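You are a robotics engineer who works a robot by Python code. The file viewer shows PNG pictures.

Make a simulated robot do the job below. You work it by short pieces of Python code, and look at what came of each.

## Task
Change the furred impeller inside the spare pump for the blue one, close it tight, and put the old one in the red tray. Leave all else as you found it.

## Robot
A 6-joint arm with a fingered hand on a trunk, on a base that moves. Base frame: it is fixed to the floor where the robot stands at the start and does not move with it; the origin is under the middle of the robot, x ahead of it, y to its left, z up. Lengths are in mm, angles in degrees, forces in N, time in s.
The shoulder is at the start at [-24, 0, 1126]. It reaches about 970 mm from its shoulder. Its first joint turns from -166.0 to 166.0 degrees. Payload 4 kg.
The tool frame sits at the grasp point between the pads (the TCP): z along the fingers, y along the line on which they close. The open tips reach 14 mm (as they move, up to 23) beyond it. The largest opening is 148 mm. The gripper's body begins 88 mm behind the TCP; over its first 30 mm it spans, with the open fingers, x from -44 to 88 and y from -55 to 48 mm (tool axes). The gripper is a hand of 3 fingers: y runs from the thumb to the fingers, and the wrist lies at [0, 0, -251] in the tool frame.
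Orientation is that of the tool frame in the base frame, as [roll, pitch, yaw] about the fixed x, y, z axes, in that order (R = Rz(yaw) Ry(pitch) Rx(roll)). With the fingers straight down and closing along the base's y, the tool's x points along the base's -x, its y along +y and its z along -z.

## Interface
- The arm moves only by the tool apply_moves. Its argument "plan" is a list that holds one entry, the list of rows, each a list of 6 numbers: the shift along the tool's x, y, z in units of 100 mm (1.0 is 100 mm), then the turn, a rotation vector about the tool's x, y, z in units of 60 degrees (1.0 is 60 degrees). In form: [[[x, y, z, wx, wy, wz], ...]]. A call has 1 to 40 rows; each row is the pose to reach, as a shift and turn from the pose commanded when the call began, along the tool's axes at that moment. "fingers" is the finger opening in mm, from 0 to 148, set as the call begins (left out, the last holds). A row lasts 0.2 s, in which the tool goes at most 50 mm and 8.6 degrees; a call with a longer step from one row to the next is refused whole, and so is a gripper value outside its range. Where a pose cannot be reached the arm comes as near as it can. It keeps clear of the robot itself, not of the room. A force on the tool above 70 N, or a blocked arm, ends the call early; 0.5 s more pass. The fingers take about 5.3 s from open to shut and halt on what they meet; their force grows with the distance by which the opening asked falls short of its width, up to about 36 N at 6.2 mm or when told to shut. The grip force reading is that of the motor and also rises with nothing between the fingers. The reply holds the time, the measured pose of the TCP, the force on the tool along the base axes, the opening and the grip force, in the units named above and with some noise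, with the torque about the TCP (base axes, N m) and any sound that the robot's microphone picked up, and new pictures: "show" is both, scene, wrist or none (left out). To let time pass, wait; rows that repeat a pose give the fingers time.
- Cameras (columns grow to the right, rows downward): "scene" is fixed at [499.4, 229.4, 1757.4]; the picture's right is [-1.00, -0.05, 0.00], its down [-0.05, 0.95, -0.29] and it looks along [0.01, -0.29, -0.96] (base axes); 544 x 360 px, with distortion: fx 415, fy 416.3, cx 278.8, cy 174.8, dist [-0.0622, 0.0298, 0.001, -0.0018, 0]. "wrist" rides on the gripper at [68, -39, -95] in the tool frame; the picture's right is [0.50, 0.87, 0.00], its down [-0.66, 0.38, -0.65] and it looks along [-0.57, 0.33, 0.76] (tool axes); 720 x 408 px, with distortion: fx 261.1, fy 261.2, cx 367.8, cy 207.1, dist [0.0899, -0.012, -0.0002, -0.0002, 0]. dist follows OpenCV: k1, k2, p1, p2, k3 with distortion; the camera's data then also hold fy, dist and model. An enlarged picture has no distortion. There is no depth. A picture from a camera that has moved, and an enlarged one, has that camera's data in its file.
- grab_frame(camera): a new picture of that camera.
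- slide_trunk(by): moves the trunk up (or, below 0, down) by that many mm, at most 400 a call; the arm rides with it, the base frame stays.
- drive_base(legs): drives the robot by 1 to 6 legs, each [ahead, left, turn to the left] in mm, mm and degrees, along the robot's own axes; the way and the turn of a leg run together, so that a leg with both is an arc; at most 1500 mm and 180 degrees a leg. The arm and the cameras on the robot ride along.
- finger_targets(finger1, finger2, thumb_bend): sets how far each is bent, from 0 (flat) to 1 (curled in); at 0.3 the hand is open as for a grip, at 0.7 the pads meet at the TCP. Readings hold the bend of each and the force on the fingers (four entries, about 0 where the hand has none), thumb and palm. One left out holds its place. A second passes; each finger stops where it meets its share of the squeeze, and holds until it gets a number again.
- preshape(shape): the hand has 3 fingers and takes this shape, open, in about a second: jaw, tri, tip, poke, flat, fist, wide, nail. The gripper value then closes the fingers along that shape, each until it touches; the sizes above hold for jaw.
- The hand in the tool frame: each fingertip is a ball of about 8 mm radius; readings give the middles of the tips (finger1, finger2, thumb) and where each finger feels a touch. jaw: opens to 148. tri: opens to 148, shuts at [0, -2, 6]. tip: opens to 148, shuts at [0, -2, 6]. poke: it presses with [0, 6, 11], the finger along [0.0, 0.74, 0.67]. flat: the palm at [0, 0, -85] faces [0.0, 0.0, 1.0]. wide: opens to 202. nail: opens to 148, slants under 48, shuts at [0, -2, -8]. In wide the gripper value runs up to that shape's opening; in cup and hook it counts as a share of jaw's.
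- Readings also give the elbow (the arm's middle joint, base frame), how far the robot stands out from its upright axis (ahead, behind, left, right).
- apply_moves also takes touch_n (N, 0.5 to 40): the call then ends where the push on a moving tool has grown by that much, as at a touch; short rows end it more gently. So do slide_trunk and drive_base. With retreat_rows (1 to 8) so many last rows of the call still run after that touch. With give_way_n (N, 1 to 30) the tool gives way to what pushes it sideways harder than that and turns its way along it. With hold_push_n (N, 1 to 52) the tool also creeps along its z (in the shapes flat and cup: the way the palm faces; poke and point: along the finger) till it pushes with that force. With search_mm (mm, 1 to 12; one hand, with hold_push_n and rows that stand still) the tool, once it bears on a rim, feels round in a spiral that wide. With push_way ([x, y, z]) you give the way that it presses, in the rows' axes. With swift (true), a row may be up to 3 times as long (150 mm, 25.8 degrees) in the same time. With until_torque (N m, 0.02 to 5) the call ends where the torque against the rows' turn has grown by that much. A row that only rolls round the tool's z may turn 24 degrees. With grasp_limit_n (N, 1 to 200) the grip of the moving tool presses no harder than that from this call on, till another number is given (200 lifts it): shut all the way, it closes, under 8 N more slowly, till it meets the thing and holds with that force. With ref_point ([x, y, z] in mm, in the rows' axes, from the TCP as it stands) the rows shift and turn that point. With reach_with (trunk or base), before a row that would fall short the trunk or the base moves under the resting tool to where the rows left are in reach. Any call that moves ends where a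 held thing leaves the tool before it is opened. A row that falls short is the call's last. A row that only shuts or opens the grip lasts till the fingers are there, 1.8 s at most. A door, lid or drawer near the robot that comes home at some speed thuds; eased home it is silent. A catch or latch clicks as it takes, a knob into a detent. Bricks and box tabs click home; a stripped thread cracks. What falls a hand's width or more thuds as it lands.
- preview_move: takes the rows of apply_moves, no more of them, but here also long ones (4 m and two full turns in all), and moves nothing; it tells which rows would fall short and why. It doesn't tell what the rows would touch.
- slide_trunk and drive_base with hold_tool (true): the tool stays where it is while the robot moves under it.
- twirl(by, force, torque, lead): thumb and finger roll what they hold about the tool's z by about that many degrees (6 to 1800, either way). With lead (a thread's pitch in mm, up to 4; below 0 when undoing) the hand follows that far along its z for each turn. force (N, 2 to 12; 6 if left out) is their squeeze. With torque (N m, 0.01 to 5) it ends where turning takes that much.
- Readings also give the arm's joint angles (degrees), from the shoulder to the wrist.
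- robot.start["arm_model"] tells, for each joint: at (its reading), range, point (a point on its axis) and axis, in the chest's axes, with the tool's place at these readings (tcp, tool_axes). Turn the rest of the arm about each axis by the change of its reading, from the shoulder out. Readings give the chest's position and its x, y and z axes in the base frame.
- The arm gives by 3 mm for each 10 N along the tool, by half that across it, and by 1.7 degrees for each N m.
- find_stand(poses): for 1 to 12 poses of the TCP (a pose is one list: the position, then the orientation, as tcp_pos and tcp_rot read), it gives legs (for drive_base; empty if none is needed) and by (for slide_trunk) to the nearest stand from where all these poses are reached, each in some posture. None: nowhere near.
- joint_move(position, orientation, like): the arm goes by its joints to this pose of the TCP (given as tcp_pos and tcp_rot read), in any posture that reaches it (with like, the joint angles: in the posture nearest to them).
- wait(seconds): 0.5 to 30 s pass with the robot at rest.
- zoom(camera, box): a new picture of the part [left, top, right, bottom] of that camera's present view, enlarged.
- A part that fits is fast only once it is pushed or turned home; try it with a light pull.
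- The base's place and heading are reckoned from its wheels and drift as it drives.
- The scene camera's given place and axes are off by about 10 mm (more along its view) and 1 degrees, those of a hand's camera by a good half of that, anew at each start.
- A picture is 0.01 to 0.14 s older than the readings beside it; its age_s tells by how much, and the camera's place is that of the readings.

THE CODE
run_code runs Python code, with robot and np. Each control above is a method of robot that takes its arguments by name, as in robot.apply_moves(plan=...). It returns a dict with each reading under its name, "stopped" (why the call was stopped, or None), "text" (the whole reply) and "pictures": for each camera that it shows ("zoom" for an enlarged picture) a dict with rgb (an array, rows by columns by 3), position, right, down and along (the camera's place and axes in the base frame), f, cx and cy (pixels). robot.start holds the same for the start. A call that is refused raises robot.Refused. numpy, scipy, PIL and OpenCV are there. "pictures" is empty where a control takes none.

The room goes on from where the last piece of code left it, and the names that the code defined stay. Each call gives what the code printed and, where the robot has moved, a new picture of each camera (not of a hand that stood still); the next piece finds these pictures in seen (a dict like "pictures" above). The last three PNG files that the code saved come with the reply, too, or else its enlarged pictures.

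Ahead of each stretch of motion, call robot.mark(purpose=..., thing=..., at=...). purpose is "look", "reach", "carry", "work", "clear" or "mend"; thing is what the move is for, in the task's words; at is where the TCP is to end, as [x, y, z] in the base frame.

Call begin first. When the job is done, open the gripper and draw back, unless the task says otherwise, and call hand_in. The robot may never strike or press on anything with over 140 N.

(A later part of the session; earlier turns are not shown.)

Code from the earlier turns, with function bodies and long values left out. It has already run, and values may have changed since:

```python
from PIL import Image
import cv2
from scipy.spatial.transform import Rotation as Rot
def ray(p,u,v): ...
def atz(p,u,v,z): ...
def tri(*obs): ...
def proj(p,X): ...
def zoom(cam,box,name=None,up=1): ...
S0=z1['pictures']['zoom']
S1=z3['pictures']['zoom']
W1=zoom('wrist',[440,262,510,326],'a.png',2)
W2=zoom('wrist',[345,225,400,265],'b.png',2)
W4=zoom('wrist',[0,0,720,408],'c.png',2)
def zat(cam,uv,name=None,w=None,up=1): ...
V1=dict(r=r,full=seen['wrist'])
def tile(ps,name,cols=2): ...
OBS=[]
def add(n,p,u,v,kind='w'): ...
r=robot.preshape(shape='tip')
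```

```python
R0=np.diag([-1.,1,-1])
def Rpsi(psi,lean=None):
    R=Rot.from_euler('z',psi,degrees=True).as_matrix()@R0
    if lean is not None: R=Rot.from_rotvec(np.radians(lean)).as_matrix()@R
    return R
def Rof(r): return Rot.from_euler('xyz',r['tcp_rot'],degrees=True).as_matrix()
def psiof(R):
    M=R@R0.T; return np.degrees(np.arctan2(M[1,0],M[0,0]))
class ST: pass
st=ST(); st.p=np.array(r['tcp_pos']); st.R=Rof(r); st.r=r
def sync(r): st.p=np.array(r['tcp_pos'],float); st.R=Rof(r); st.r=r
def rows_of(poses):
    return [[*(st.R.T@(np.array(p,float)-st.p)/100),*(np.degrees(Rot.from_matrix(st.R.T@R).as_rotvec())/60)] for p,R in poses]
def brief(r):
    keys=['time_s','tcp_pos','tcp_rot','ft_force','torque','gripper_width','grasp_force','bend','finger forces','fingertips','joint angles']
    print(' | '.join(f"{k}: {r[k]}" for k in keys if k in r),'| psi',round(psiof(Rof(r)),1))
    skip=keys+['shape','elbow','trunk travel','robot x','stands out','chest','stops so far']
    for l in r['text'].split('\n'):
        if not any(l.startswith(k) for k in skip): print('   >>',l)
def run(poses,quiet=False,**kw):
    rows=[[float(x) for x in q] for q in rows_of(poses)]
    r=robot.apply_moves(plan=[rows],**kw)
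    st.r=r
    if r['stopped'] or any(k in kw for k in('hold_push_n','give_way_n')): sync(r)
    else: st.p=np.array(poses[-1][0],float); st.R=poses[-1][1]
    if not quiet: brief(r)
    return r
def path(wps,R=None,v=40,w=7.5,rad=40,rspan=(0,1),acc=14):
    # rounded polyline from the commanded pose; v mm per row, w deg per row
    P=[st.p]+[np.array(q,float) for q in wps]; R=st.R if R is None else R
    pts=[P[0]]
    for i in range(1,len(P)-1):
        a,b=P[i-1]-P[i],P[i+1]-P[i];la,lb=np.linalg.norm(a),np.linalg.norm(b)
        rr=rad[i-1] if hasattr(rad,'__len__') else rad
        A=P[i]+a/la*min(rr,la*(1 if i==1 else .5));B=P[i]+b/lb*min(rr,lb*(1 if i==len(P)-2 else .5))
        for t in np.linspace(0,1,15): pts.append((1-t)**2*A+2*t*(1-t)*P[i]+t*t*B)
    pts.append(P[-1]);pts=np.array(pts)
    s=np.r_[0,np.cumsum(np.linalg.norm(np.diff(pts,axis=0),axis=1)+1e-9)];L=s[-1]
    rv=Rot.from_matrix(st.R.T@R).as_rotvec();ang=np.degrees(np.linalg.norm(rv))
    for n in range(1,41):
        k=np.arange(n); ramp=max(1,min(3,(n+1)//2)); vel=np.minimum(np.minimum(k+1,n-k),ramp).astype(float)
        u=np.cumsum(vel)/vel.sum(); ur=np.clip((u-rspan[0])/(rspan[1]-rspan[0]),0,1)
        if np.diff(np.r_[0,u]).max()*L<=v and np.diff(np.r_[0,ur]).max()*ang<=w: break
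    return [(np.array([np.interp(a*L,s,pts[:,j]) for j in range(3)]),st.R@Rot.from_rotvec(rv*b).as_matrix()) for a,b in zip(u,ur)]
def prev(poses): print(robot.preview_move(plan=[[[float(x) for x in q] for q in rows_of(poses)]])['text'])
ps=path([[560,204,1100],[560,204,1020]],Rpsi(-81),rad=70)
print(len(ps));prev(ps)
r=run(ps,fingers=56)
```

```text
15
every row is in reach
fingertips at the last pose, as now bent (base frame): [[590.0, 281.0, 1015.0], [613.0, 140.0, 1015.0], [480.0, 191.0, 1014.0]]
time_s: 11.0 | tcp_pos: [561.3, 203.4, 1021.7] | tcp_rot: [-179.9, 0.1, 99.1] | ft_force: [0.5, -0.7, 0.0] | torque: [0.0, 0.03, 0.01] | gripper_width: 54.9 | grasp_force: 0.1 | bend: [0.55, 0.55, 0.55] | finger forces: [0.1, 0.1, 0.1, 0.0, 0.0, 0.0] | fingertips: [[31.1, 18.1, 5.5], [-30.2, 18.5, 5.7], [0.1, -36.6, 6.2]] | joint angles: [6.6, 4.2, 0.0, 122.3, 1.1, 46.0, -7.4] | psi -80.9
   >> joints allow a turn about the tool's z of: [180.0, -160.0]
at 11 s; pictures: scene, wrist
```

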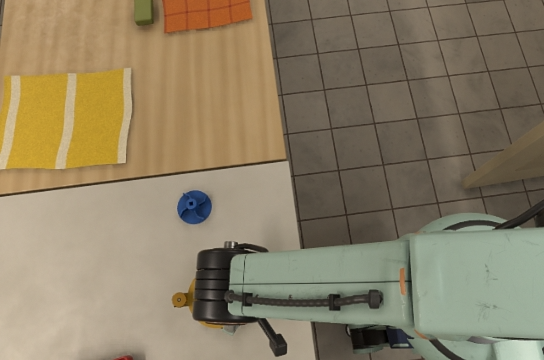

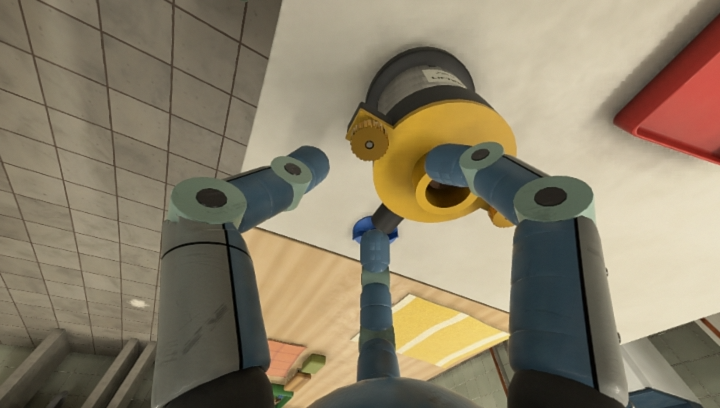

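```python
V2=dict(r=r,full=seen['wrist'])
V2['near']=zat('wrist',(369,137),w=120)
V2['label']=zat('wrist',(440,78),w=70)
V2['tube']=zat('wrist',(450,185),w=160)
V2['thumb']=zat('wrist',(375,245),w=120)
tile([V2[k] for k in('near','label','tube','thumb')],'a.png')
V2['all']=zoom('wrist',[150,30,600,290],'b.png',2)
for k in ('full','near','thumb'): print({a:b for a,b in V2[k].items() if a!='rgb'})
print(robot.grab_frame(camera='wrist')['text'])
```

```text
tile 720 420 [(411, 720, 3), (411, 720, 3), (411, 720, 3), (411, 720, 3)]
{'position': array([ 511.8,  263.7, 1116.4]), 'right': array([ 0.7754,  0.6314, -0.0019]), 'down': array([ 0.4782, -0.5854,  0.6547]), 'along': array([ 0.4123, -0.5085, -0.7559]), 'f': 261.1, 'cx': 367.8, 'cy': 207.1, 'fy': 261.2, 'dist': array([ 0.0899, -0.012 , -0.0002, -0.0002,  0.    ]), 'model': 'radial', 'age_s': 0.092}
{'position': array([ 511.8,  263.7, 1116.4]), 'right': array([ 0.7754,  0.6314, -0.0019]), 'down': array([ 0.4782, -0.5854,  0.6547]), 'along': array([ 0.4123, -0.5085, -0.7559]), 'f': 1577.2, 'cx': 352.7, 'cy': 624.0, 'age_s': 0.092}
{'position': array([ 511.8,  263.7, 1116.4]), 'right': array([ 0.7754,  0.6314, -0.0019]), 'down': array([ 0.4782, -0.5854,  0.6547]), 'along': array([ 0.4123, -0.5085, -0.7559]), 'f': 1574.2, 'cx': 317.0, 'cy': -21.2, 'age_s': 0.092}
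taken
at 11 s; pictures: a.png, b.png
```

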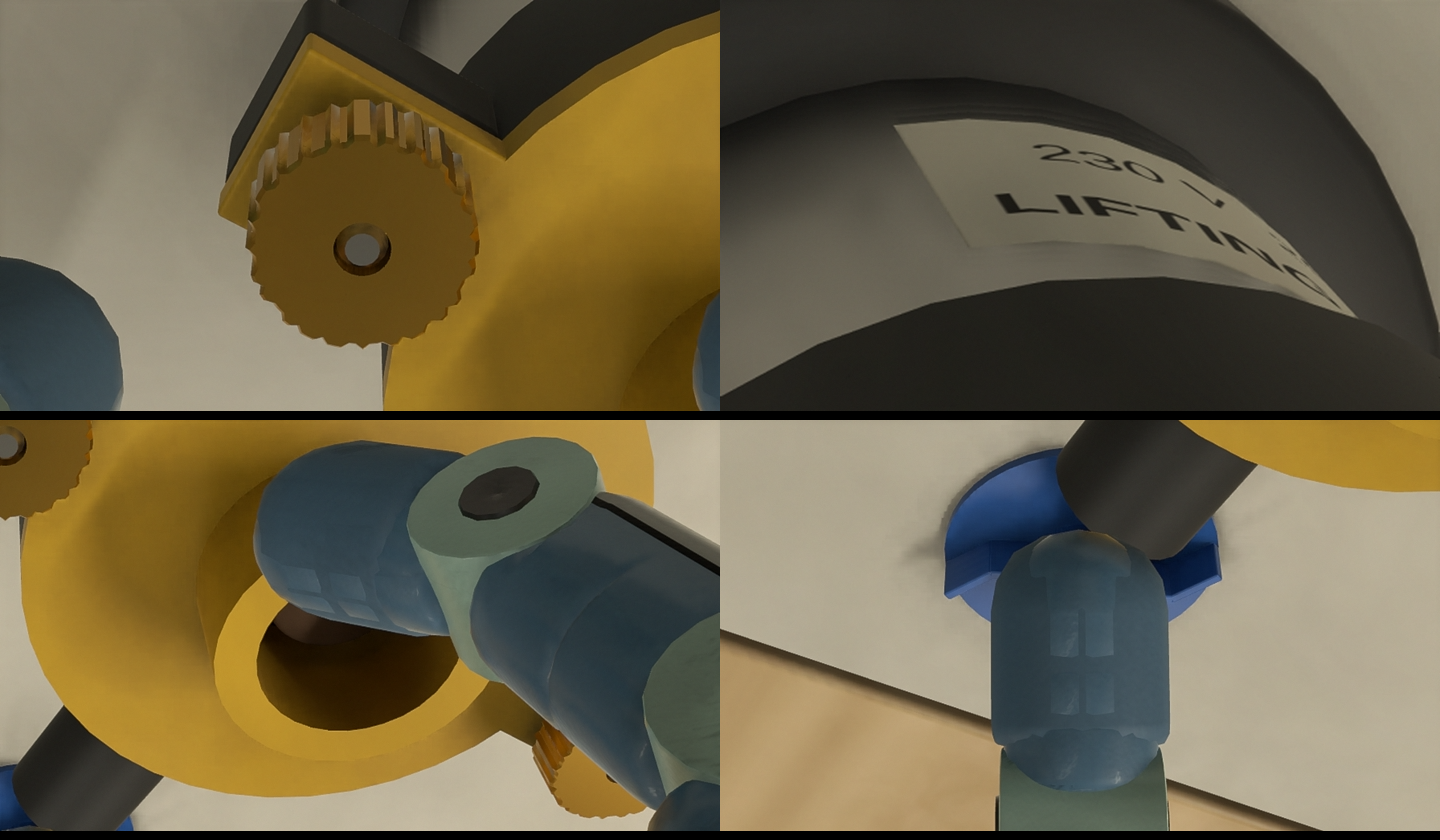

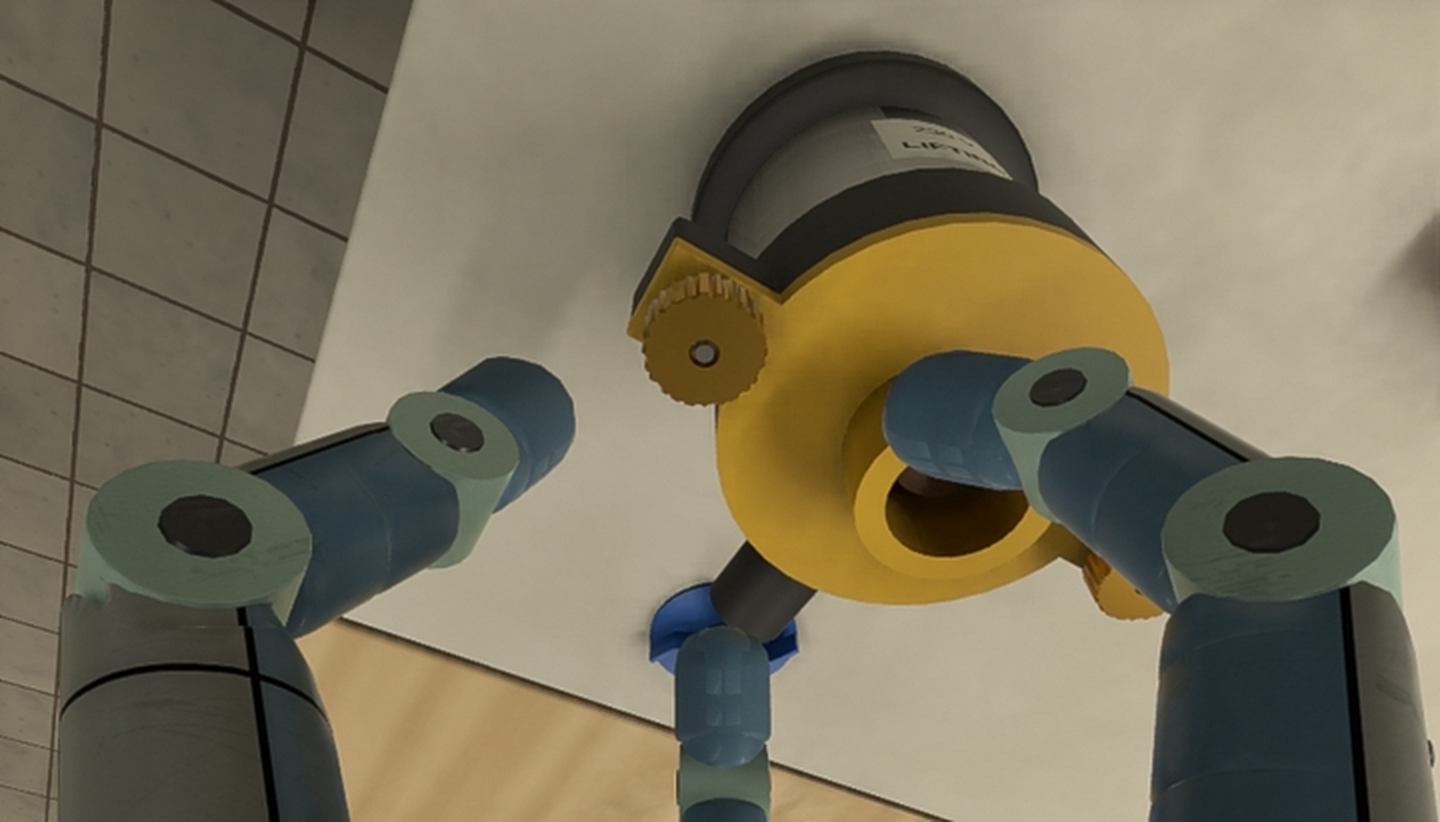

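```python
from scipy.optimize import least_squares
# nominal mount from readings
p=V2['full'];Rt=Rof(V2['r'])
Cw=np.array([p['right'],p['down'],p['along']]).T
print(Rt.T@Cw, Rt.T@(p['position']-np.array(V2['r']['tcp_pos'])))
p=robot.start['pictures']['wrist'];Rt=Rof(robot.start)
Cw=np.array([p['right'],p['down'],p['along']]).T
print(Rt.T@Cw, Rt.T@(p['position']-np.array(robot.start['tcp_pos'])))
p=V1['full'];Rt=Rof(V1['r'])
Cw=np.array([p['right'],p['down'],p['along']]).T
print(Rt.T@Cw, Rt.T@(p['position']-np.array(V1['r']['tcp_pos'])))
```

```text
[[ 5.00819866e-01 -6.54804901e-01 -5.65988334e-01]
 [ 8.65502142e-01  3.78454298e-01  3.28007858e-01]
 [-4.84679732e-04 -6.54219669e-01  7.56317659e-01]] [ 67.20449167 -39.50547963 -94.7486326 ]
[[ 5.005e-01 -6.541e-01 -5.672e-01]
 [ 8.657e-01  3.785e-01  3.275e-01]
 [ 5.000e-04 -6.550e-01  7.556e-01]] [ 66.6 -39.2 -94.9]
[[ 0.50031196 -0.65297305 -0.56852335]
 [ 0.86582621  0.37883775  0.32679297]
 [ 0.00197321 -0.65574065  0.75490889]] [ 67.84694609 -39.296232   -95.28172992]
at 11 s; pictures: none, as the robot has not moved
```

```python
def orth(M):
    U,_,Vt=np.linalg.svd(M);return U@Vt
Cm=orth(np.array([[.5,-.6545,-.567],[.866,.378,.3275],[0,-.655,.7557]]));tm=np.array([67.7,-39.1,-95.])
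CAL={'w':np.zeros(6),'s':np.zeros(6)}
def fix(p,kind='w',c=None):
    c=CAL[kind] if c is None else c
    C=orth(np.array([p['right'],p['down'],p['along']]).T)
    q=dict(p);q['position']=np.array(p['position'])+C@c[:3]
    C=C@Rot.from_rotvec(np.radians(c[3:])).as_matrix()
    q['right'],q['down'],q['along']=C.T;return q
def intool(p):
    q=dict(p);q['position']=tm;q['right'],q['down'],q['along']=Cm.T;return q
def perr(p,u,v,X):
    o,d=ray(p,u,v);e=(X-o)-d*((X-o)@d)
    a=np.cross(d,p['down']);a/=np.linalg.norm(a);b=np.cross(d,a)
    return np.array([e@a,e@b])
add('near',V2['near'],362.5,249.5)
add('far',V2['tube'],610,773-420)
add('tube',V2['tube'],358,666-420)
SYM=[(W4,(352/2,396/2),(1185/2,393/2)),(W4,(370/2,251/2),(1141/2,250/2)),(V2['all'],(205/2,525/2),(1272/2,522/2)),(V2['all'],(457/2,432/2),(1058/2,386/2))]
nsym=np.array([.5,.8660254,0])
PT={'near':np.array([560,204,962.]),'far':np.array([690,222,962.]),'tube':np.array([625,213,970.]),'blue':np.array([720,25,850.])}
def BA(show=True):
    names=list(PT)
    def res(x,verbose=False):
        cw,cs=x[:6],x[6:12];P={n:x[12+3*i:15+3*i] for i,n in enumerate(names)}
        out=[cw[:3]/4,cw[3:]/.5,cs[:3]/12,cs[3:]/1]
        for n,p,u,v,k in OBS:
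            e=perr(fix(p,k,cw if k=='w' else cs),u,v,P[n]);out.append(e/.5)
            if verbose: print(n,k,e.round(2))
        for p,a,b in SYM:
            q=fix(intool(p),'w',cw);o1,d1=ray(q,*a);o2,d2=ray(q,*b)
            M=np.eye(3)-2*np.outer(nsym,nsym);o2=M@o2;d2=M@d2
            L=70 if a[1]>190 and abs(a[0]-360)>150 else 100
            e=(o1+d1*L)-(o2+d2*L);e-=d1*(e@d1);out.append(e/1.0)
            if verbose: print('sym',e.round(2))
        out.append([(P['near'][2]-P['far'][2])/.2]);out.append(((P['near']+P['far'])/2-P['tube'])[:2]/.5)
        return np.concatenate(out)
    x0=np.r_[CAL['w'],CAL['s'],np.concatenate([PT[n] for n in names])]
    s=least_squares(res,x0,loss='soft_l1',f_scale=2);sd=np.sqrt(np.diag(np.linalg.inv(s.jac.T@s.jac)))
    CAL['w'],CAL['s']=s.x[:6],s.x[6:12]
    if show: res(s.x,True)
    print('cam',s.x[:6].round(2),sd[:6].round(2));print('scene',s.x[6:12].round(2))
    for i,n in enumerate(names): PT[n]=s.x[12+3*i:15+3*i];print(n,PT[n].round(1),sd[12+3*i:15+3*i].round(1))
BA()
```

```text
near w [-0.16  0.01]
far w [0.47 0.8 ]
blue w [-0.1   0.04]
tube w [-0.01 -0.92]
near s [ 0.14 -0.25]
far s [-0.51 -0.11]
blue s [0.08 0.08]
tube s [0.25 0.26]
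near w [ 0.29 -0.33]
far w [-1.16 -0.21]
tube w [0.54 0.69]
sym [ 0.28 -0.19  0.24]
sym [ 0.67 -0.66  0.22]
sym [ 0.02 -1.65 -0.4 ]
sym [-1.45  6.12 -1.13]
cam [-3.19 -3.36 -6.66  0.69 -0.34  0.48] [0.71 3.85 4.3  0.4  0.32 0.29]
scene [-5.52  5.15 21.35  0.97 -0.42 -0.03]
near [558.6 200.9 951.9] [0.8 1.  6.2]
far [692.7 221.  951.9] [1.5 1.2 6.2]
tube [625.6 210.8 961.4] [0.8 1.1 6.1]
blue [717.5  14.4 841.5] [3.4 2.9 9.3]
at 11 s; pictures: none, as the robot has not moved
```

```python
def ballout(q,c,rad=8.3,n=60):
    d=np.array(c)-q['position'];L=np.linalg.norm(d);d/=L
    a=np.cross(d,[0,0,1.]);a/=np.linalg.norm(a);b=np.cross(d,a)
    return [proj(q,np.array(c)+rad*(a*np.cos(t)+b*np.sin(t))) for t in np.linspace(0,2*np.pi,n)]
def draw(im,pts,col):
    cv2.polylines(im,[np.round(np.array(pts)*16).astype(np.int32)],False,col,1,cv2.LINE_AA,4)
tips=np.array(V2['r']['fingertips'])
FT=[]
for t in tips:
    uv=proj(intool(V2['full']),t);FT.append(zat('wrist',uv,w=120))
out=[]
for p,t in zip(FT,tips):
    im=p['rgb'].copy()
    draw(im,ballout(intool(p),t),(255,0,0));draw(im,ballout(fix(intool(p)),t),(0,255,0));out.append({'rgb':im})
im=W4['rgb'].copy()
for t in robot.start['fingertips']:
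    draw(im,ballout(intool(W4),t),(255,0,0));draw(im,ballout(fix(intool(W4)),t),(0,255,0))
out.append({'rgb':im})
tile(out,'a.png')
```

```text
tile 720 420 [(411, 720, 3), (411, 720, 3), (411, 720, 3), (411, 720, 3)]
at 11 s; pictures: a.png
```

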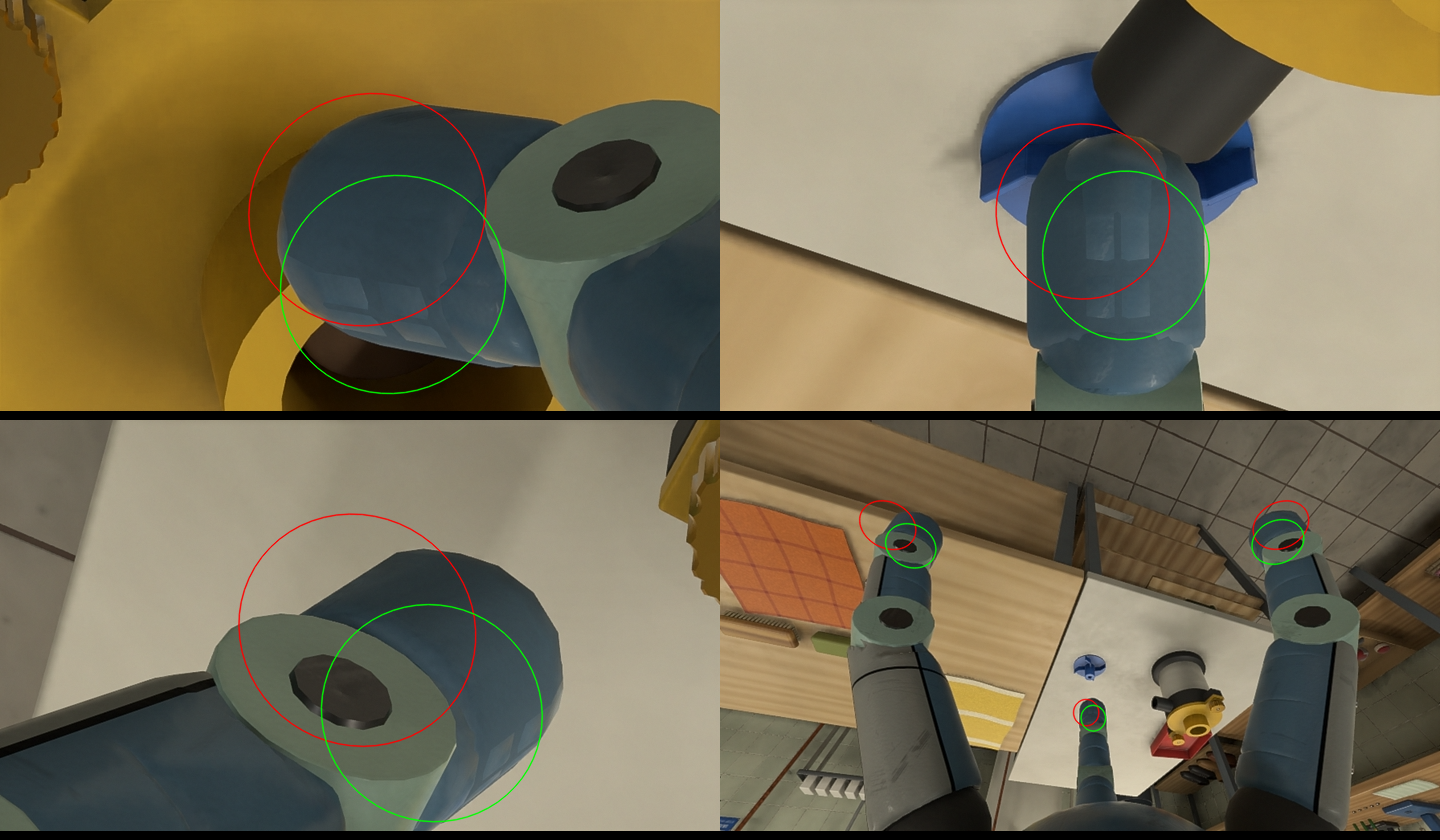

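```python
TOBS=[(FT[0],396,221,tips[0]),(FT[1],396,222,tips[1]),(FT[2],448,245,tips[2]),
      (W4,557,113,np.array(robot.start['fingertips'][0])),(W4,372.5,292,np.array(robot.start['fingertips'][1])),(W4,195.5,115.5,np.array(robot.start['fingertips'][2]))]
EXTRA=[]  # (name, axis, value, sigma)
def BA(show=True):
    names=list(PT)
    def res(x,verbose=False):
        cw,cs=x[:6],x[6:12];P={n:x[12+3*i:15+3*i] for i,n in enumerate(names)}
        out=[cw[:3]/4,cw[3:]/.5,cs[:3]/12,cs[3:]/1]
        for n,p,u,v,k in OBS:
            e=perr(fix(p,k,cw if k=='w' else cs),u,v,P[n]);out.append(e/.6)
            if verbose: print(n,k,e.round(2))
        for p,u,v,X in TOBS:
            e=perr(fix(intool(p),'w',cw),u,v,X);out.append(e/.8)
            if verbose: print('tip',e.round(2))
        for n,ax,val,sg in EXTRA: out.append([(P[n][ax]-val)/sg])
        out.append([(P['near'][2]-P['far'][2])/.2]);out.append(((P['near']+P['far'])/2-P['tube'])[:2]/.5)
        return np.concatenate(out)
    x0=np.r_[CAL['w'],CAL['s'],np.concatenate([PT[n] for n in names])]
    s=least_squares(res,x0,loss='soft_l1',f_scale=2);sd=np.sqrt(np.diag(np.linalg.inv(s.jac.T@s.jac)))
    CAL['w'],CAL['s']=s.x[:6],s.x[6:12]
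    if show: res(s.x,True)
    print('cam',s.x[:6].round(2),sd[:6].round(2));print('scene',s.x[6:12].round(2))
    for i,n in enumerate(names): PT[n]=s.x[12+3*i:15+3*i];print(n,PT[n].round(1),sd[12+3*i:15+3*i].round(1))
BA()
zn=PT['near'][2]
q=fix(V2['near'])
print('nut dia',np.linalg.norm(atz(q,246,245,zn)-atz(q,480,245,zn)))
def zon(p,u,v,xy,rad=0):
    # height where ray meets vertical cylinder (near side) or passes closest to the axis
    o,d=ray(p,u,v);a=o[:2]-np.array(xy);A=d[:2]@d[:2];B=a@d[:2];C=a@a-rad*rad
    t=(-B-np.sqrt(max(B*B-A*C,0)))/A;return o+d*t
print('nut side',zon(q,362,135,PT['near'][:2],13),zon(q,362,99,PT['near'][:2],13))
print('ear top corner',tri((q,310,48),(fix(V1['near']),472,140)),tri((q,222,213),(fix(V1['near']),333,45)))
q=fix(V2['tube']);print('tube dia',np.linalg.norm(atz(q,213,662-420,PT['tube'][2])[:2]-PT['tube'][:2])*2)
```

```text
near w [-0.08  0.04]
far w [0.45 0.8 ]
blue w [-0.11  0.05]
tube w [-0.03 -0.79]
near s [ 0.25 -0.22]
far s [-0.63 -0.14]
blue s [0.09 0.09]
tube s [0.24 0.26]
near w [ 0.37 -0.16]
far w [-1.22 -0.4 ]
tube w [0.44 0.65]
tip [ 0.03 -1.22]
tip [-1.23  0.67]
tip [0.35 0.18]
tip [ 0.29 -0.13]
tip [-0.16  0.06]
tip [ 0.51 -0.03]
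cam [-4.64  1.06 -7.27  0.91  0.04  0.3 ] [1.05 0.79 0.83 0.27 0.35 0.29]
scene [-6.22  3.63 24.06  0.91 -0.47 -0.25]
near [558.7 200.1 957.6] [0.7 0.9 2.2]
far [691.2 220.4 957.6] [1.3 0.9 2.2]
tube [624.9 210.1 967. ] [0.9 0.8 2.1]
blue [716.5  16.2 848.3] [3.6 2.2 7.5]
nut dia 26.589326137634146
nut side [550.71554316 210.33543738 955.96960189] [550.76829918 210.37606804 945.80087324]
ear top corner (array([543.9, 209.8, 940.9]), [0.3, 0.3]) (array([547.5, 186.8, 940.7]), [0.2, 0.2])
tube dia 46.60651482858511
at 11 s; pictures: none, as the robot has not moved
```

```python
st.p=np.array([561.2,203.6,1021.5])
r=run(path([[558.7,200.1,959]],Rpsi(-81),v=18),fingers=42)
V3=dict(r=r)
V3['near']=zat('wrist',(372,205),'a.png',w=200,up=2)
q=fix(V3['near']);print(proj(q,PT['near'])*2)
```

```text
time_s: 12.6 | tcp_pos: [558.6, 200.6, 958.4] | tcp_rot: [180.0, 0.1, 99.3] | ft_force: [0.0, 0.0, 0.1] | torque: [-0.02, -0.02, 0.0] | gripper_width: 42.1 | grasp_force: 0.0 | bend: [0.59, 0.59, 0.59] | finger forces: [0.1, 0.0, 0.0, 0.0, 0.0, 0.0] | fingertips: [[25.5, 14.1, 6.2], [-24.5, 13.9, 6.0], [0.1, -29.5, 5.8]] | joint angles: [7.0, 10.9, 0.0, 126.3, 1.5, 35.4, -8.3] | psi -80.7
   >> joints allow a turn about the tool's z of: [180.0, -160.0]
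[783.99644825 397.27801557]
at 13 s; pictures: scene, wrist, a.png
```

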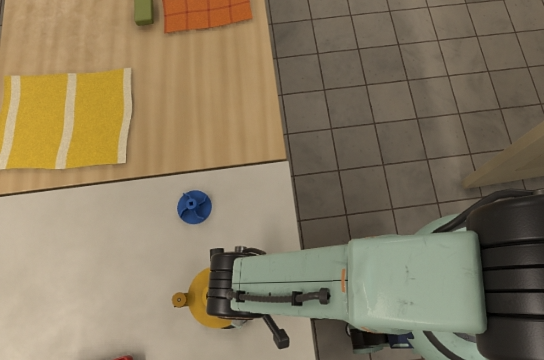

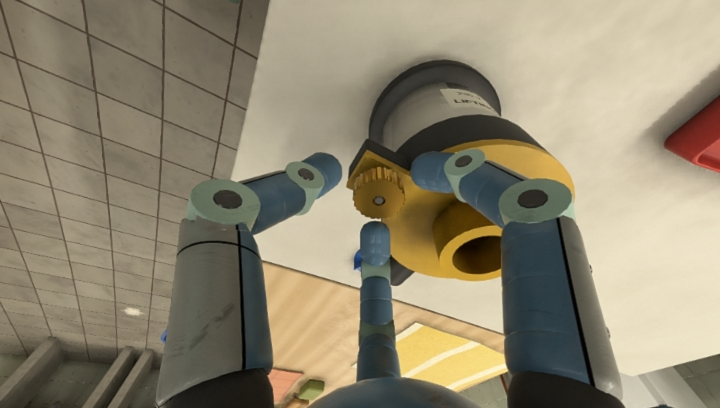

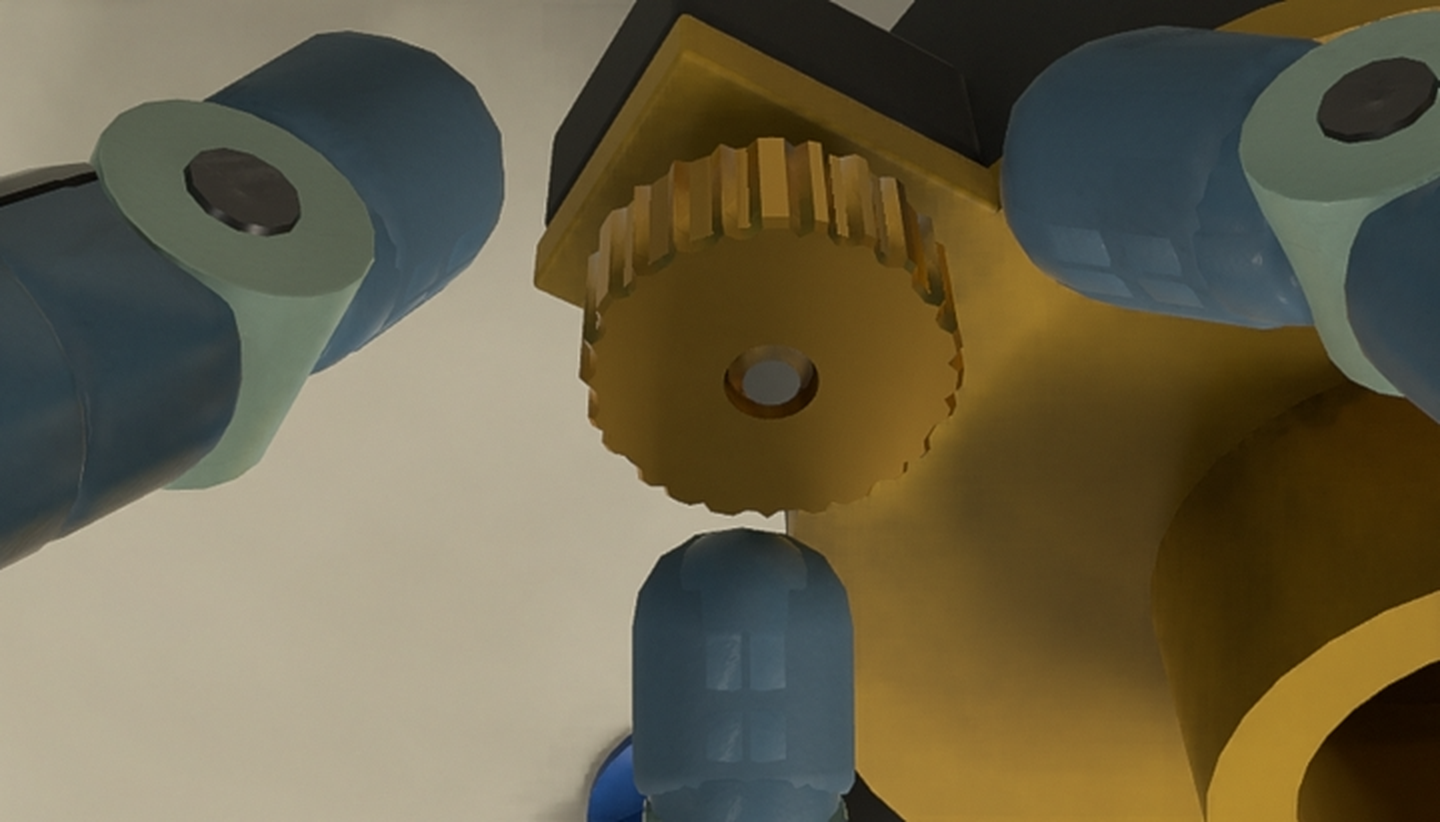

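```python
add('near',V3['near'],771.5/2,381.5/2)
t3=np.array(V3['r']['fingertips'])
TOBS+= [(V3['near'],1143/2,167/2,t3[0]),(V3['near'],743/2,638/2,t3[1]),(V3['near'],365/2,172/2,t3[2])]
BA()
def tcpcam(p):
    C=orth(np.array([p['right'],p['down'],p['along']]).T);R=C@Cm.T
    return np.array(p['position'])-R@tm,R
for V in (V1,V2,V3): print(tcpcam(V['near'])[0].round(1),V['r']['tcp_pos'])
t,R=tcpcam(V3['near']);print('nut in tool',R.T@(PT['near']-t))
```

```text
near w [-0.1   0.25]
far w [0.49 0.66]
blue w [-0.13  0.05]
tube w [-0.03 -0.96]
near s [ 0.23 -0.22]
far s [-0.67 -0.15]
blue s [0.1 0.1]
tube s [0.28 0.26]
near w [0.5  0.05]
far w [-1.11 -0.35]
tube w [0.63 0.72]
near w [-0.33 -0.28]
tip [ 0.06 -1.44]
tip [-1.17  0.35]
tip [0.43 0.09]
tip [ 0.19 -0.36]
tip [-0.13 -0.41]
tip [ 0.45 -0.04]
tip [0.43 0.25]
tip [-0.1   0.85]
tip [-0.27  0.05]
cam [-3.98  1.31 -7.14  1.1  -0.2   0.13] [0.81 0.62 0.78 0.21 0.27 0.26]
scene [-5.75  3.69 21.43  1.   -0.5  -0.3 ]
near [558.7 199.5 955.4] [0.6 0.7 1.5]
far [692.  220.1 955.4] [1.1 0.8 1.5]
tube [625.3 209.7 965.1] [0.8 0.7 1.7]
blue [717.8  14.5 845.7] [3.5 1.7 7.3]
[ 586.2   52.7 1155.4] [586.1, 53.0, 1155.0]
[ 561.   203.  1021.4] [561.3, 203.4, 1021.7]
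[557.3 198.8 957.6] [558.6, 200.6, 958.4]
nut in tool [0.41904132 1.5338277  2.2412916 ]
at 13 s; pictures: none, as the robot has not moved
```

```python
print(tcpcam(seen['wrist'])[0].round(1))
for i in range(5):
    g=robot.grab_frame(camera='wrist');print(list(g.keys()) if i==0 else '',tcpcam(g['pictures']['wrist'])[0].round(1))
```

```text
[557.3 198.8 957.6]
['stopped', 'text', 'taken', 'pictures'] [557.3 198.8 957.6]
 [557.3 198.8 957.6]
 [557.3 198.8 957.6]
 [557.3 198.8 957.6]
 [557.3 198.8 957.6]
at 13 s; pictures: none, as the robot has not moved
```

```python
for V in (V1,V2,V3): print(V['r']['time_s'],V['r']['robot x, y, heading'],V['r']['chest position'],V['r']['chest axes'],V['r']['elbow'])
AM=robot.start['arm_model']
def FK(q,r):
    p=np.array(AM['tcp'],float);R=np.array(AM['tool_axes']).T
    for i in range(6,-1,-1):
        a=np.array(AM['axis'][i]);
        if not a.any(): continue
        M=Rot.from_rotvec(a/np.linalg.norm(a)*np.radians(q[i]-AM['at'][i])).as_matrix();c=np.array(AM['point'][i])
        p=c+M@(p-c);R=M@R
    C=np.array(r['chest axes']).T
    return np.array(r['chest position'])+C@p,C@R
for V in (V1,V2,V3):
    print(FK(V['r']['joint angles'],V['r'])[0].round(1),V['r']['tcp_pos'],Rot.from_matrix(tcpcam(V['near'])[1]).as_euler('xyz',degrees=True).round(2),V['r']['tcp_rot'])
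```

```text
6.9 [198.1, 188.9, 9.2] [143.1, 180.8, 1130.0] [[0.9789, 0.1559, -0.1317], [-0.1573, 0.9876, 0.0], [0.1301, 0.0207, 0.9913]] [272.0, 174.7, 1490.6]
11.0 [198.1, 188.9, 9.2] [143.1, 180.9, 1130.0] [[0.9789, 0.1559, -0.1318], [-0.1573, 0.9876, 0.0], [0.1301, 0.0208, 0.9913]] [289.9, 193.4, 1484.7]
12.6 [198.1, 188.9, 9.2] [143.2, 180.8, 1130.0] [[0.9789, 0.1559, -0.1318], [-0.1573, 0.9876, 0.0], [0.1302, 0.0207, 0.9913]] [327.3, 197.1, 1469.8]
[ 586.4   54.1 1156.3] [586.1, 53.0, 1155.0] [-1.7994e+02  2.0000e-02 -1.7098e+02] [-180.0, -0.1, -171.0]
[ 560.2  204.4 1021.4] [561.3, 203.4, 1021.7] [-1.799e+02  4.000e-02  9.915e+01] [-179.9, 0.1, 99.1]
[556.8 200.7 958.4] [558.6, 200.6, 958.4] [-1.7989e+02  1.0000e-02  9.9230e+01] [180.0, 0.1, 99.3]
at 13 s; pictures: none, as the robot has not moved
```

```python
r=run([(st.p+st.R@np.array([0.5,1.2,1.5]),st.R)],fingers=32)
Va=zat('wrist',(372,205),w=200)
robot.mark(purpose='work',thing='near cover nut of the spare pump',at=[559,200,975])
r=robot.twirl(by=-360,force=10,lead=-1.5);brief(r)
Vb=zat('wrist',(372,205),w=200)
tile([Va,Vb],'a.png')
```

```text
time_s: 13.2 | tcp_pos: [559.2, 200.6, 957.6] | tcp_rot: [180.0, 0.1, 99.3] | ft_force: [-1.1, -0.1, 0.1] | torque: [0.03, -0.01, 0.0] | gripper_width: 33.1 | grasp_force: 12.6 | bend: [0.64, 0.64, 0.61] | finger forces: [0.5, 0.0, 0.1, 0.0, 0.5, 0.1] | fingertips: [[18.4, 9.7, 4.3], [-18.3, 9.7, 4.5], [-0.2, -21.1, 4.4]] | joint angles: [6.9, 11.2, 0.0, 126.1, 1.4, 35.2, -8.2] | psi -80.7
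   >> touch: [[11.1, 8.0, 3.9], -, [1.7, -14.5, 4.7]]
   >> joints allow a turn about the tool's z of: [180.0, -160.0]
time_s: 70.9 | tcp_pos: [558.1, 201.8, 958.2] | tcp_rot: [179.6, 0.3, -137.5] | ft_force: [0.6, 0.5, -0.7] | torque: [0.0, -0.01, 0.01] | gripper_width: 39.1 | grasp_force: 0.0 | bend: [0.6, 0.6, 0.59] | finger forces: [0.1, 0.0, 0.1, 0.0, 0.2, 0.0] | fingertips: [[23.0, 12.3, 4.9], [-23.0, 13.7, 5.8], [-0.5, -25.4, 5.0]] | joint angles: [7.1, 11.0, 0.0, 126.2, 2.3, 35.3, -132.3] | psi 42.5
   >> mean force: [0.26, -0.16, -0.72]
   >> fingers rolled: -360.0
   >> strokes: 7
tile 720 420 [(411, 720, 3), (411, 720, 3)]
at 71 s; pictures: scene, wrist, a.png
```

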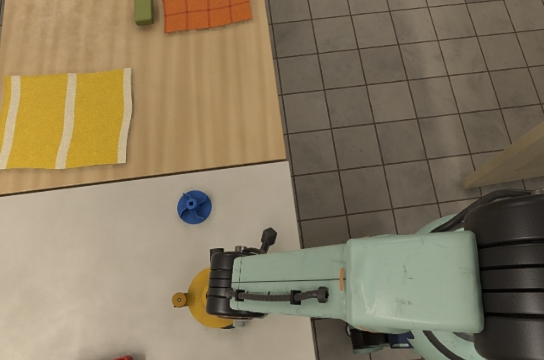

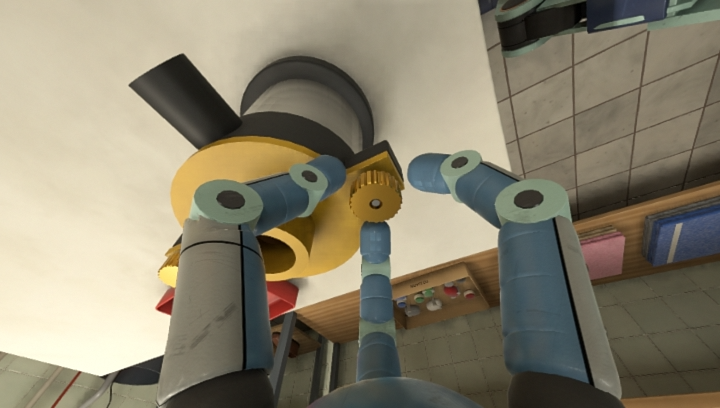

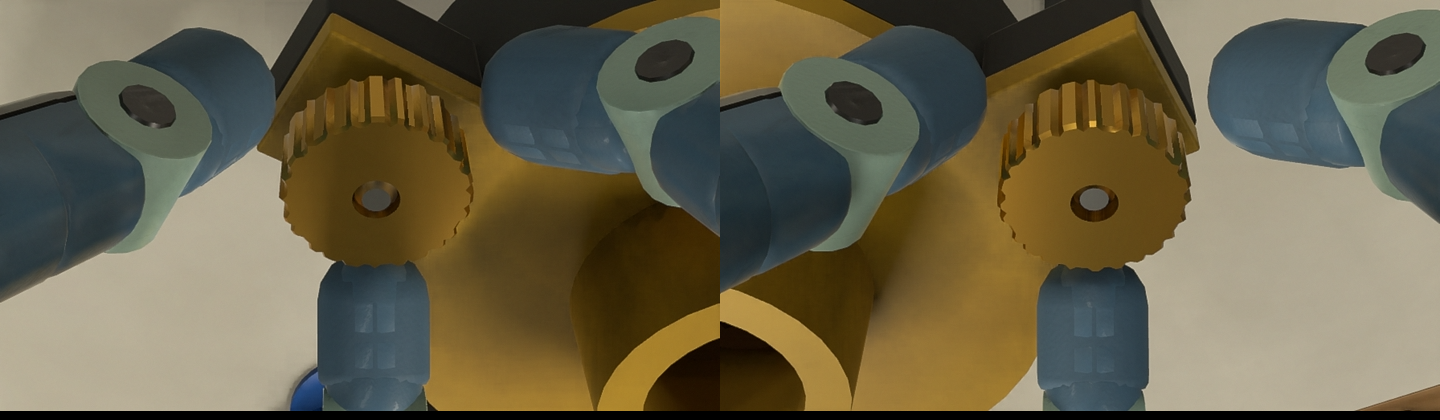

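```python
sync(r);print(r['text'])
V4=dict(r=r)
V4['near']=zat('wrist',(376,190),'a.png',w=120,up=2)
q=fix(intool(Vb))
for uv in [(853-720,103)]:
    o,d=ray(q,*uv);t=(7.5-o[0])/d[0];print('thumb distal pin',o+t*d)
q=fix(intool(seen['wrist']));o,d=ray(q,231,199);t=(9-o[0])/d[0];print('thumb mid pin',o+t*d)
V4['all']=zoom('wrist',[110,40,500,300],'b.png',2)
```

```text
time_s: 70.9
tcp_pos: [558.1, 201.8, 958.2]
tcp_rot: [179.6, 0.3, -137.5]
ft_force: [0.6, 0.5, -0.7]
mean force: [0.26, -0.16, -0.72]
torque: [0.0, -0.01, 0.01]
gripper_width: 39.1
grasp_force: 0.0
shape: tip
bend: [0.6, 0.6, 0.59]
finger forces: [0.1, 0.0, 0.1, 0.0, 0.2, 0.0]
fingertips: [[23.0, 12.3, 4.9], [-23.0, 13.7, 5.8], [-0.5, -25.4, 5.0]]
joint angles: [7.1, 11.0, 0.0, 126.2, 2.3, 35.3, -132.3]
elbow: [327.2, 196.4, 1467.1]
trunk travel left (down, up): [-275.0, 41.0]
robot x, y, heading: [198.1, 188.9, 9.2]
stands out: [411.0, 278.0, 329.0, 260.0]
chest position: [143.1, 180.8, 1130.0]
chest axes: [[0.9789, 0.1559, -0.1317], [-0.1573, 0.9876, 0.0], [0.1301, 0.0207, 0.9913]]
stops so far: 1
fingers rolled: -360.0
strokes: 7
thumb distal pin [  7.5        -36.16253056 -13.26938082]
thumb mid pin [  9.         -54.91849672 -41.59967479]
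at 71 s; pictures: a.png, b.png
```

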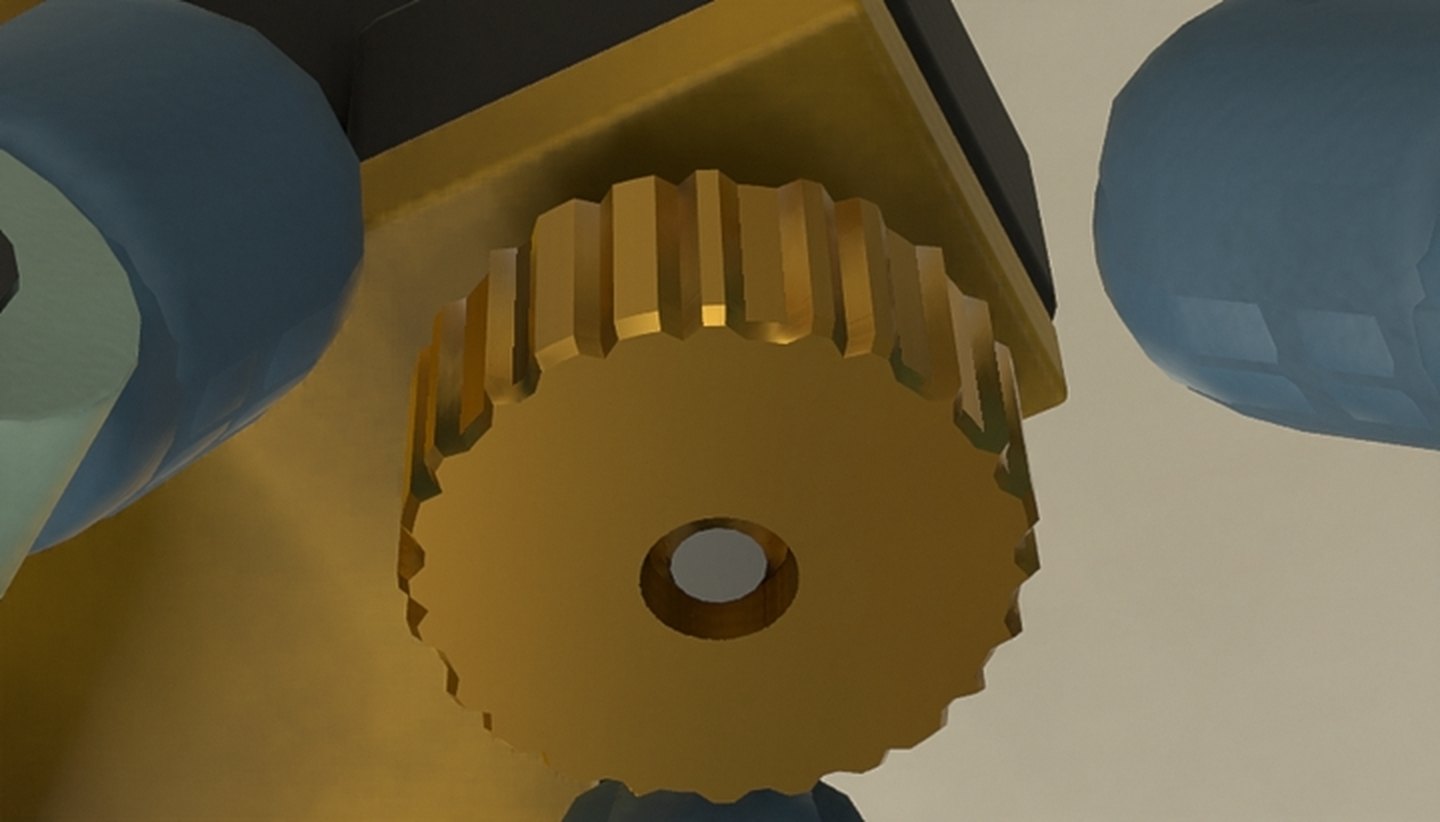

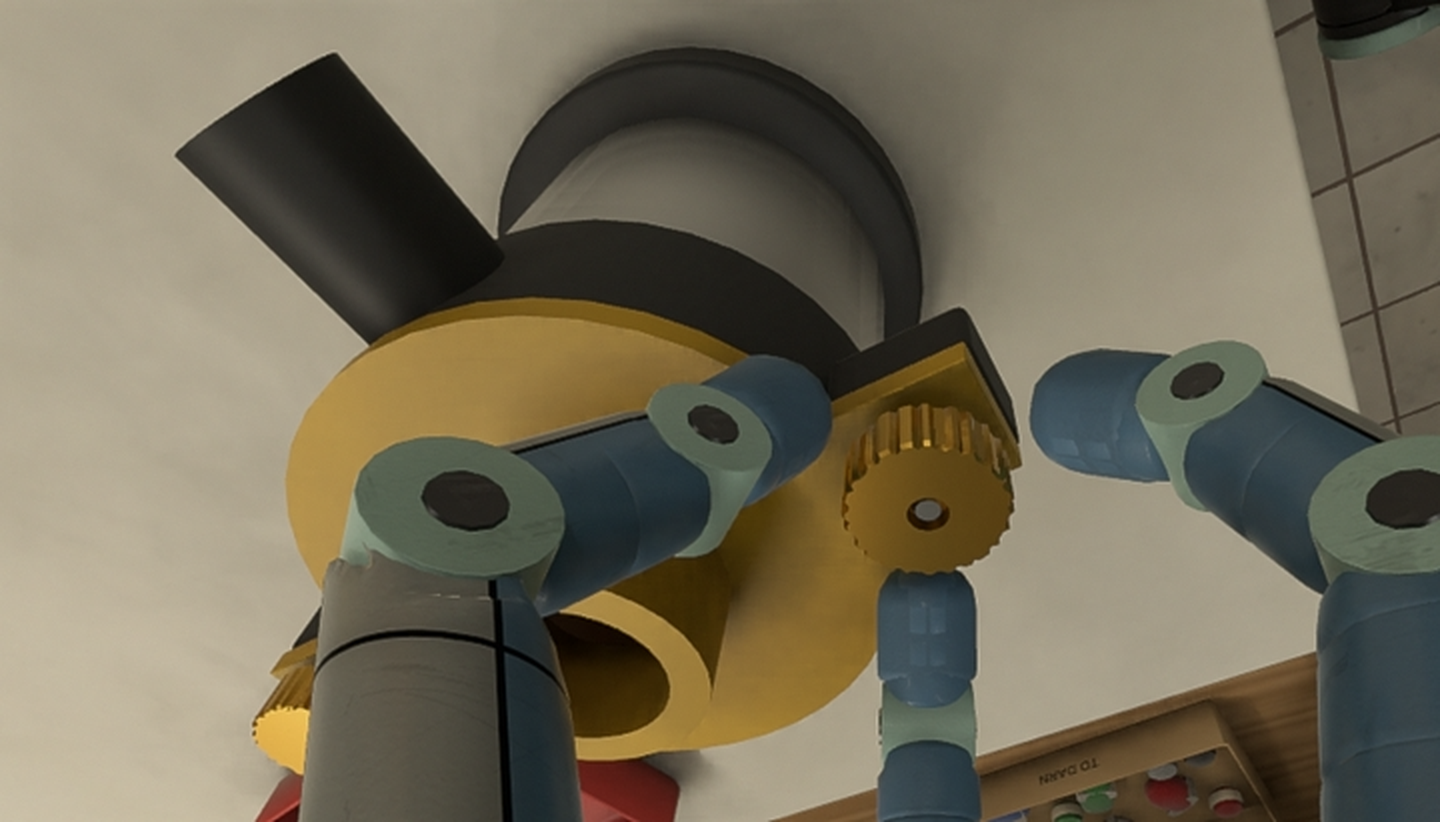

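```python
rng=np.random.default_rng(0)
def cmdpose(n=6,setit=True):
    D=[]
    for i in range(n):
        t=np.r_[rng.uniform(-30,30,2),rng.uniform(-120,0)] if i%2 else rng.uniform(-2,2,3);w=np.array([0,0,rng.uniform(-170,170)])
        o=robot.preview_move(plan=[[[*map(float,t/100),*map(float,w/60)]]])
        k=[k for k in o if k.startswith('fingertips')]
        if k: D.append((t,Rot.from_rotvec(np.radians(w)).as_matrix(),np.array(o[k[0]],float)))
        else: print(o['text'])
    def res(x):
        R=Rot.from_rotvec(x[3:6]).as_matrix()@st.R;T=x[6:].reshape(3,3)
        return np.concatenate([((x[:3]+R@t+(R@M@T.T).T)-F).ravel() for t,M,F in D])
    s=least_squares(res,np.r_[st.p,0,0,0,np.array(st.r['fingertips']).ravel()])
    p=s.x[:3];R=Rot.from_rotvec(s.x[3:6]).as_matrix()@st.R
    print('cmd',p.round(2),Rot.from_matrix(R).as_euler('xyz',degrees=True).round(2),'rms',np.sqrt(np.mean(s.fun**2)).round(2),len(D))
    if setit: st.p,st.R=p,R
    return s.x[6:].reshape(3,3)
print(cmdpose().round(1));print(cmdpose().round(1))
def roll(dpsi,dz=0,dxy=(0,0),step=23.5,level=True):
    for n in range(1,41):
        k=np.arange(n);vel=np.minimum(np.minimum(k+1,n-k),2).astype(float);u=np.cumsum(vel)/vel.sum()
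        if np.diff(np.r_[0,u]).max()*abs(dpsi)<=step: break
    return [(st.p+st.R@np.array([0,0,-dz])*a+np.array([dxy[0],dxy[1],0])*a,st.R@Rot.from_euler('z',-dpsi*a,degrees=True).as_matrix()) for a in u]
prev(roll(-290))
```

```text
cmd [ 558.88  193.97 2050.23] [ 179.69    0.24 -137.3 ] rms 0.26 6
[[  22.9   13.1 1098. ]
 [ -23.2   13.2 1098.8]
 [   0.   -26.  1098. ]]
cmd [  556.56   228.04 -3827.97] [ 179.75    0.2  -137.26] rms 0.26 6
[[ 2.3000e+01  1.3100e+01 -4.7803e+03]
 [-2.3000e+01  1.2900e+01 -4.7793e+03]
 [-2.0000e-01 -2.6100e+01 -4.7803e+03]]
would fall short: row 9, 10, 11, 12, 13, 14 (row 9: joint 6 at its end (1 is at the shoulder); short by 2.0 mm and 128.0 degrees; another posture of the arm reaches the last pose; with reach_with the robot looks for a place from which the rows are in reach)
fingertips at the last pose, as now bent (base frame): [[555.0, 175.0, 952.0], [537.0, 218.0, 951.0], [582.0, 211.0, 952.0]]
at 71 s; pictures: scene, wrist
```

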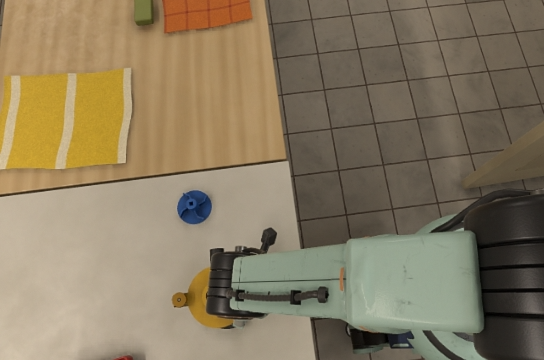

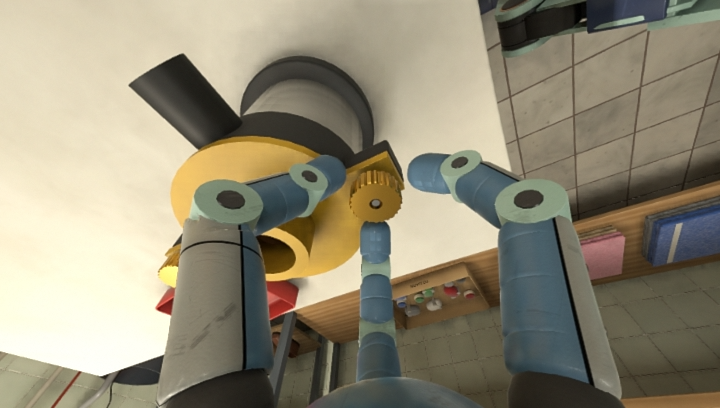

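```python
sync(st.r)
def rows_of(poses):
    out=[];last=np.zeros(3)
    for p,R in poses:
        w=np.degrees(Rot.from_matrix(st.R.T@R).as_rotvec());a=np.linalg.norm(w)
        if a>1e-6:
            w=min([w,w-360*w/a,w+360*w/a],key=lambda c:np.linalg.norm(c-last))
        last=w;out.append([*(st.R.T@(np.array(p,float)-st.p)/100),*(w/60)])
    return np.round(out,6).tolist()
def cmdpose(n=6,setit=True,quiet=False):
    D=[]
    for i in range(n):
        t=rng.uniform(-3,3,3);w=np.r_[rng.uniform(-70,70,2),rng.uniform(-150,150)]
        o=robot.preview_move(plan=[[[*map(float,t/100),*map(float,w/60)]]])
        k=[k for k in o if k.startswith('fingertips')]
        if k: D.append((t,Rot.from_rotvec(np.radians(w)).as_matrix(),np.array(o[k[0]],float)))
        else: print(o['text'])
    def res(x):
        R=Rot.from_rotvec(x[3:6]).as_matrix()@st.R;T=x[6:].reshape(3,3)
        return np.concatenate([((x[:3]+R@t+(R@M@T.T).T)-F).ravel() for t,M,F in D])
    s=least_squares(res,np.r_[st.p,0,0,0,np.array(st.r['fingertips']).ravel()])
    p=s.x[:3];R=Rot.from_rotvec(s.x[3:6]).as_matrix()@st.R
    if not quiet: print('cmd',p.round(2),Rot.from_matrix(R).as_euler('xyz',degrees=True).round(2),'rms',np.sqrt(np.mean(s.fun**2)).round(2),len(D))
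    assert np.linalg.norm(p-st.r['tcp_pos'])<25
    if setit: st.p,st.R=p,R
    return s.x[6:].reshape(3,3)
print(cmdpose().round(1));print(cmdpose().round(1))
prev(roll(-290))
```

```text
cmd [558.25 201.39 957.68] [ 179.62    0.22 -137.25] rms 0.2 6
[[ 23.1  13.1   5.2]
 [-23.   12.8   6.4]
 [  0.4 -25.9   5.3]]
cmd [558.33 201.35 957.39] [ 1.7982e+02  1.7000e-01 -1.3743e+02] rms 0.22 6
[[ 23.1  12.9   5.1]
 [-23.2  12.9   6.2]
 [  0.  -26.    5. ]]
every row is in reach
fingertips at the last pose, as now bent (base frame): [[555.0, 175.0, 952.0], [537.0, 218.0, 951.0], [582.0, 211.0, 952.0]]
at 71 s; pictures: scene, wrist
```

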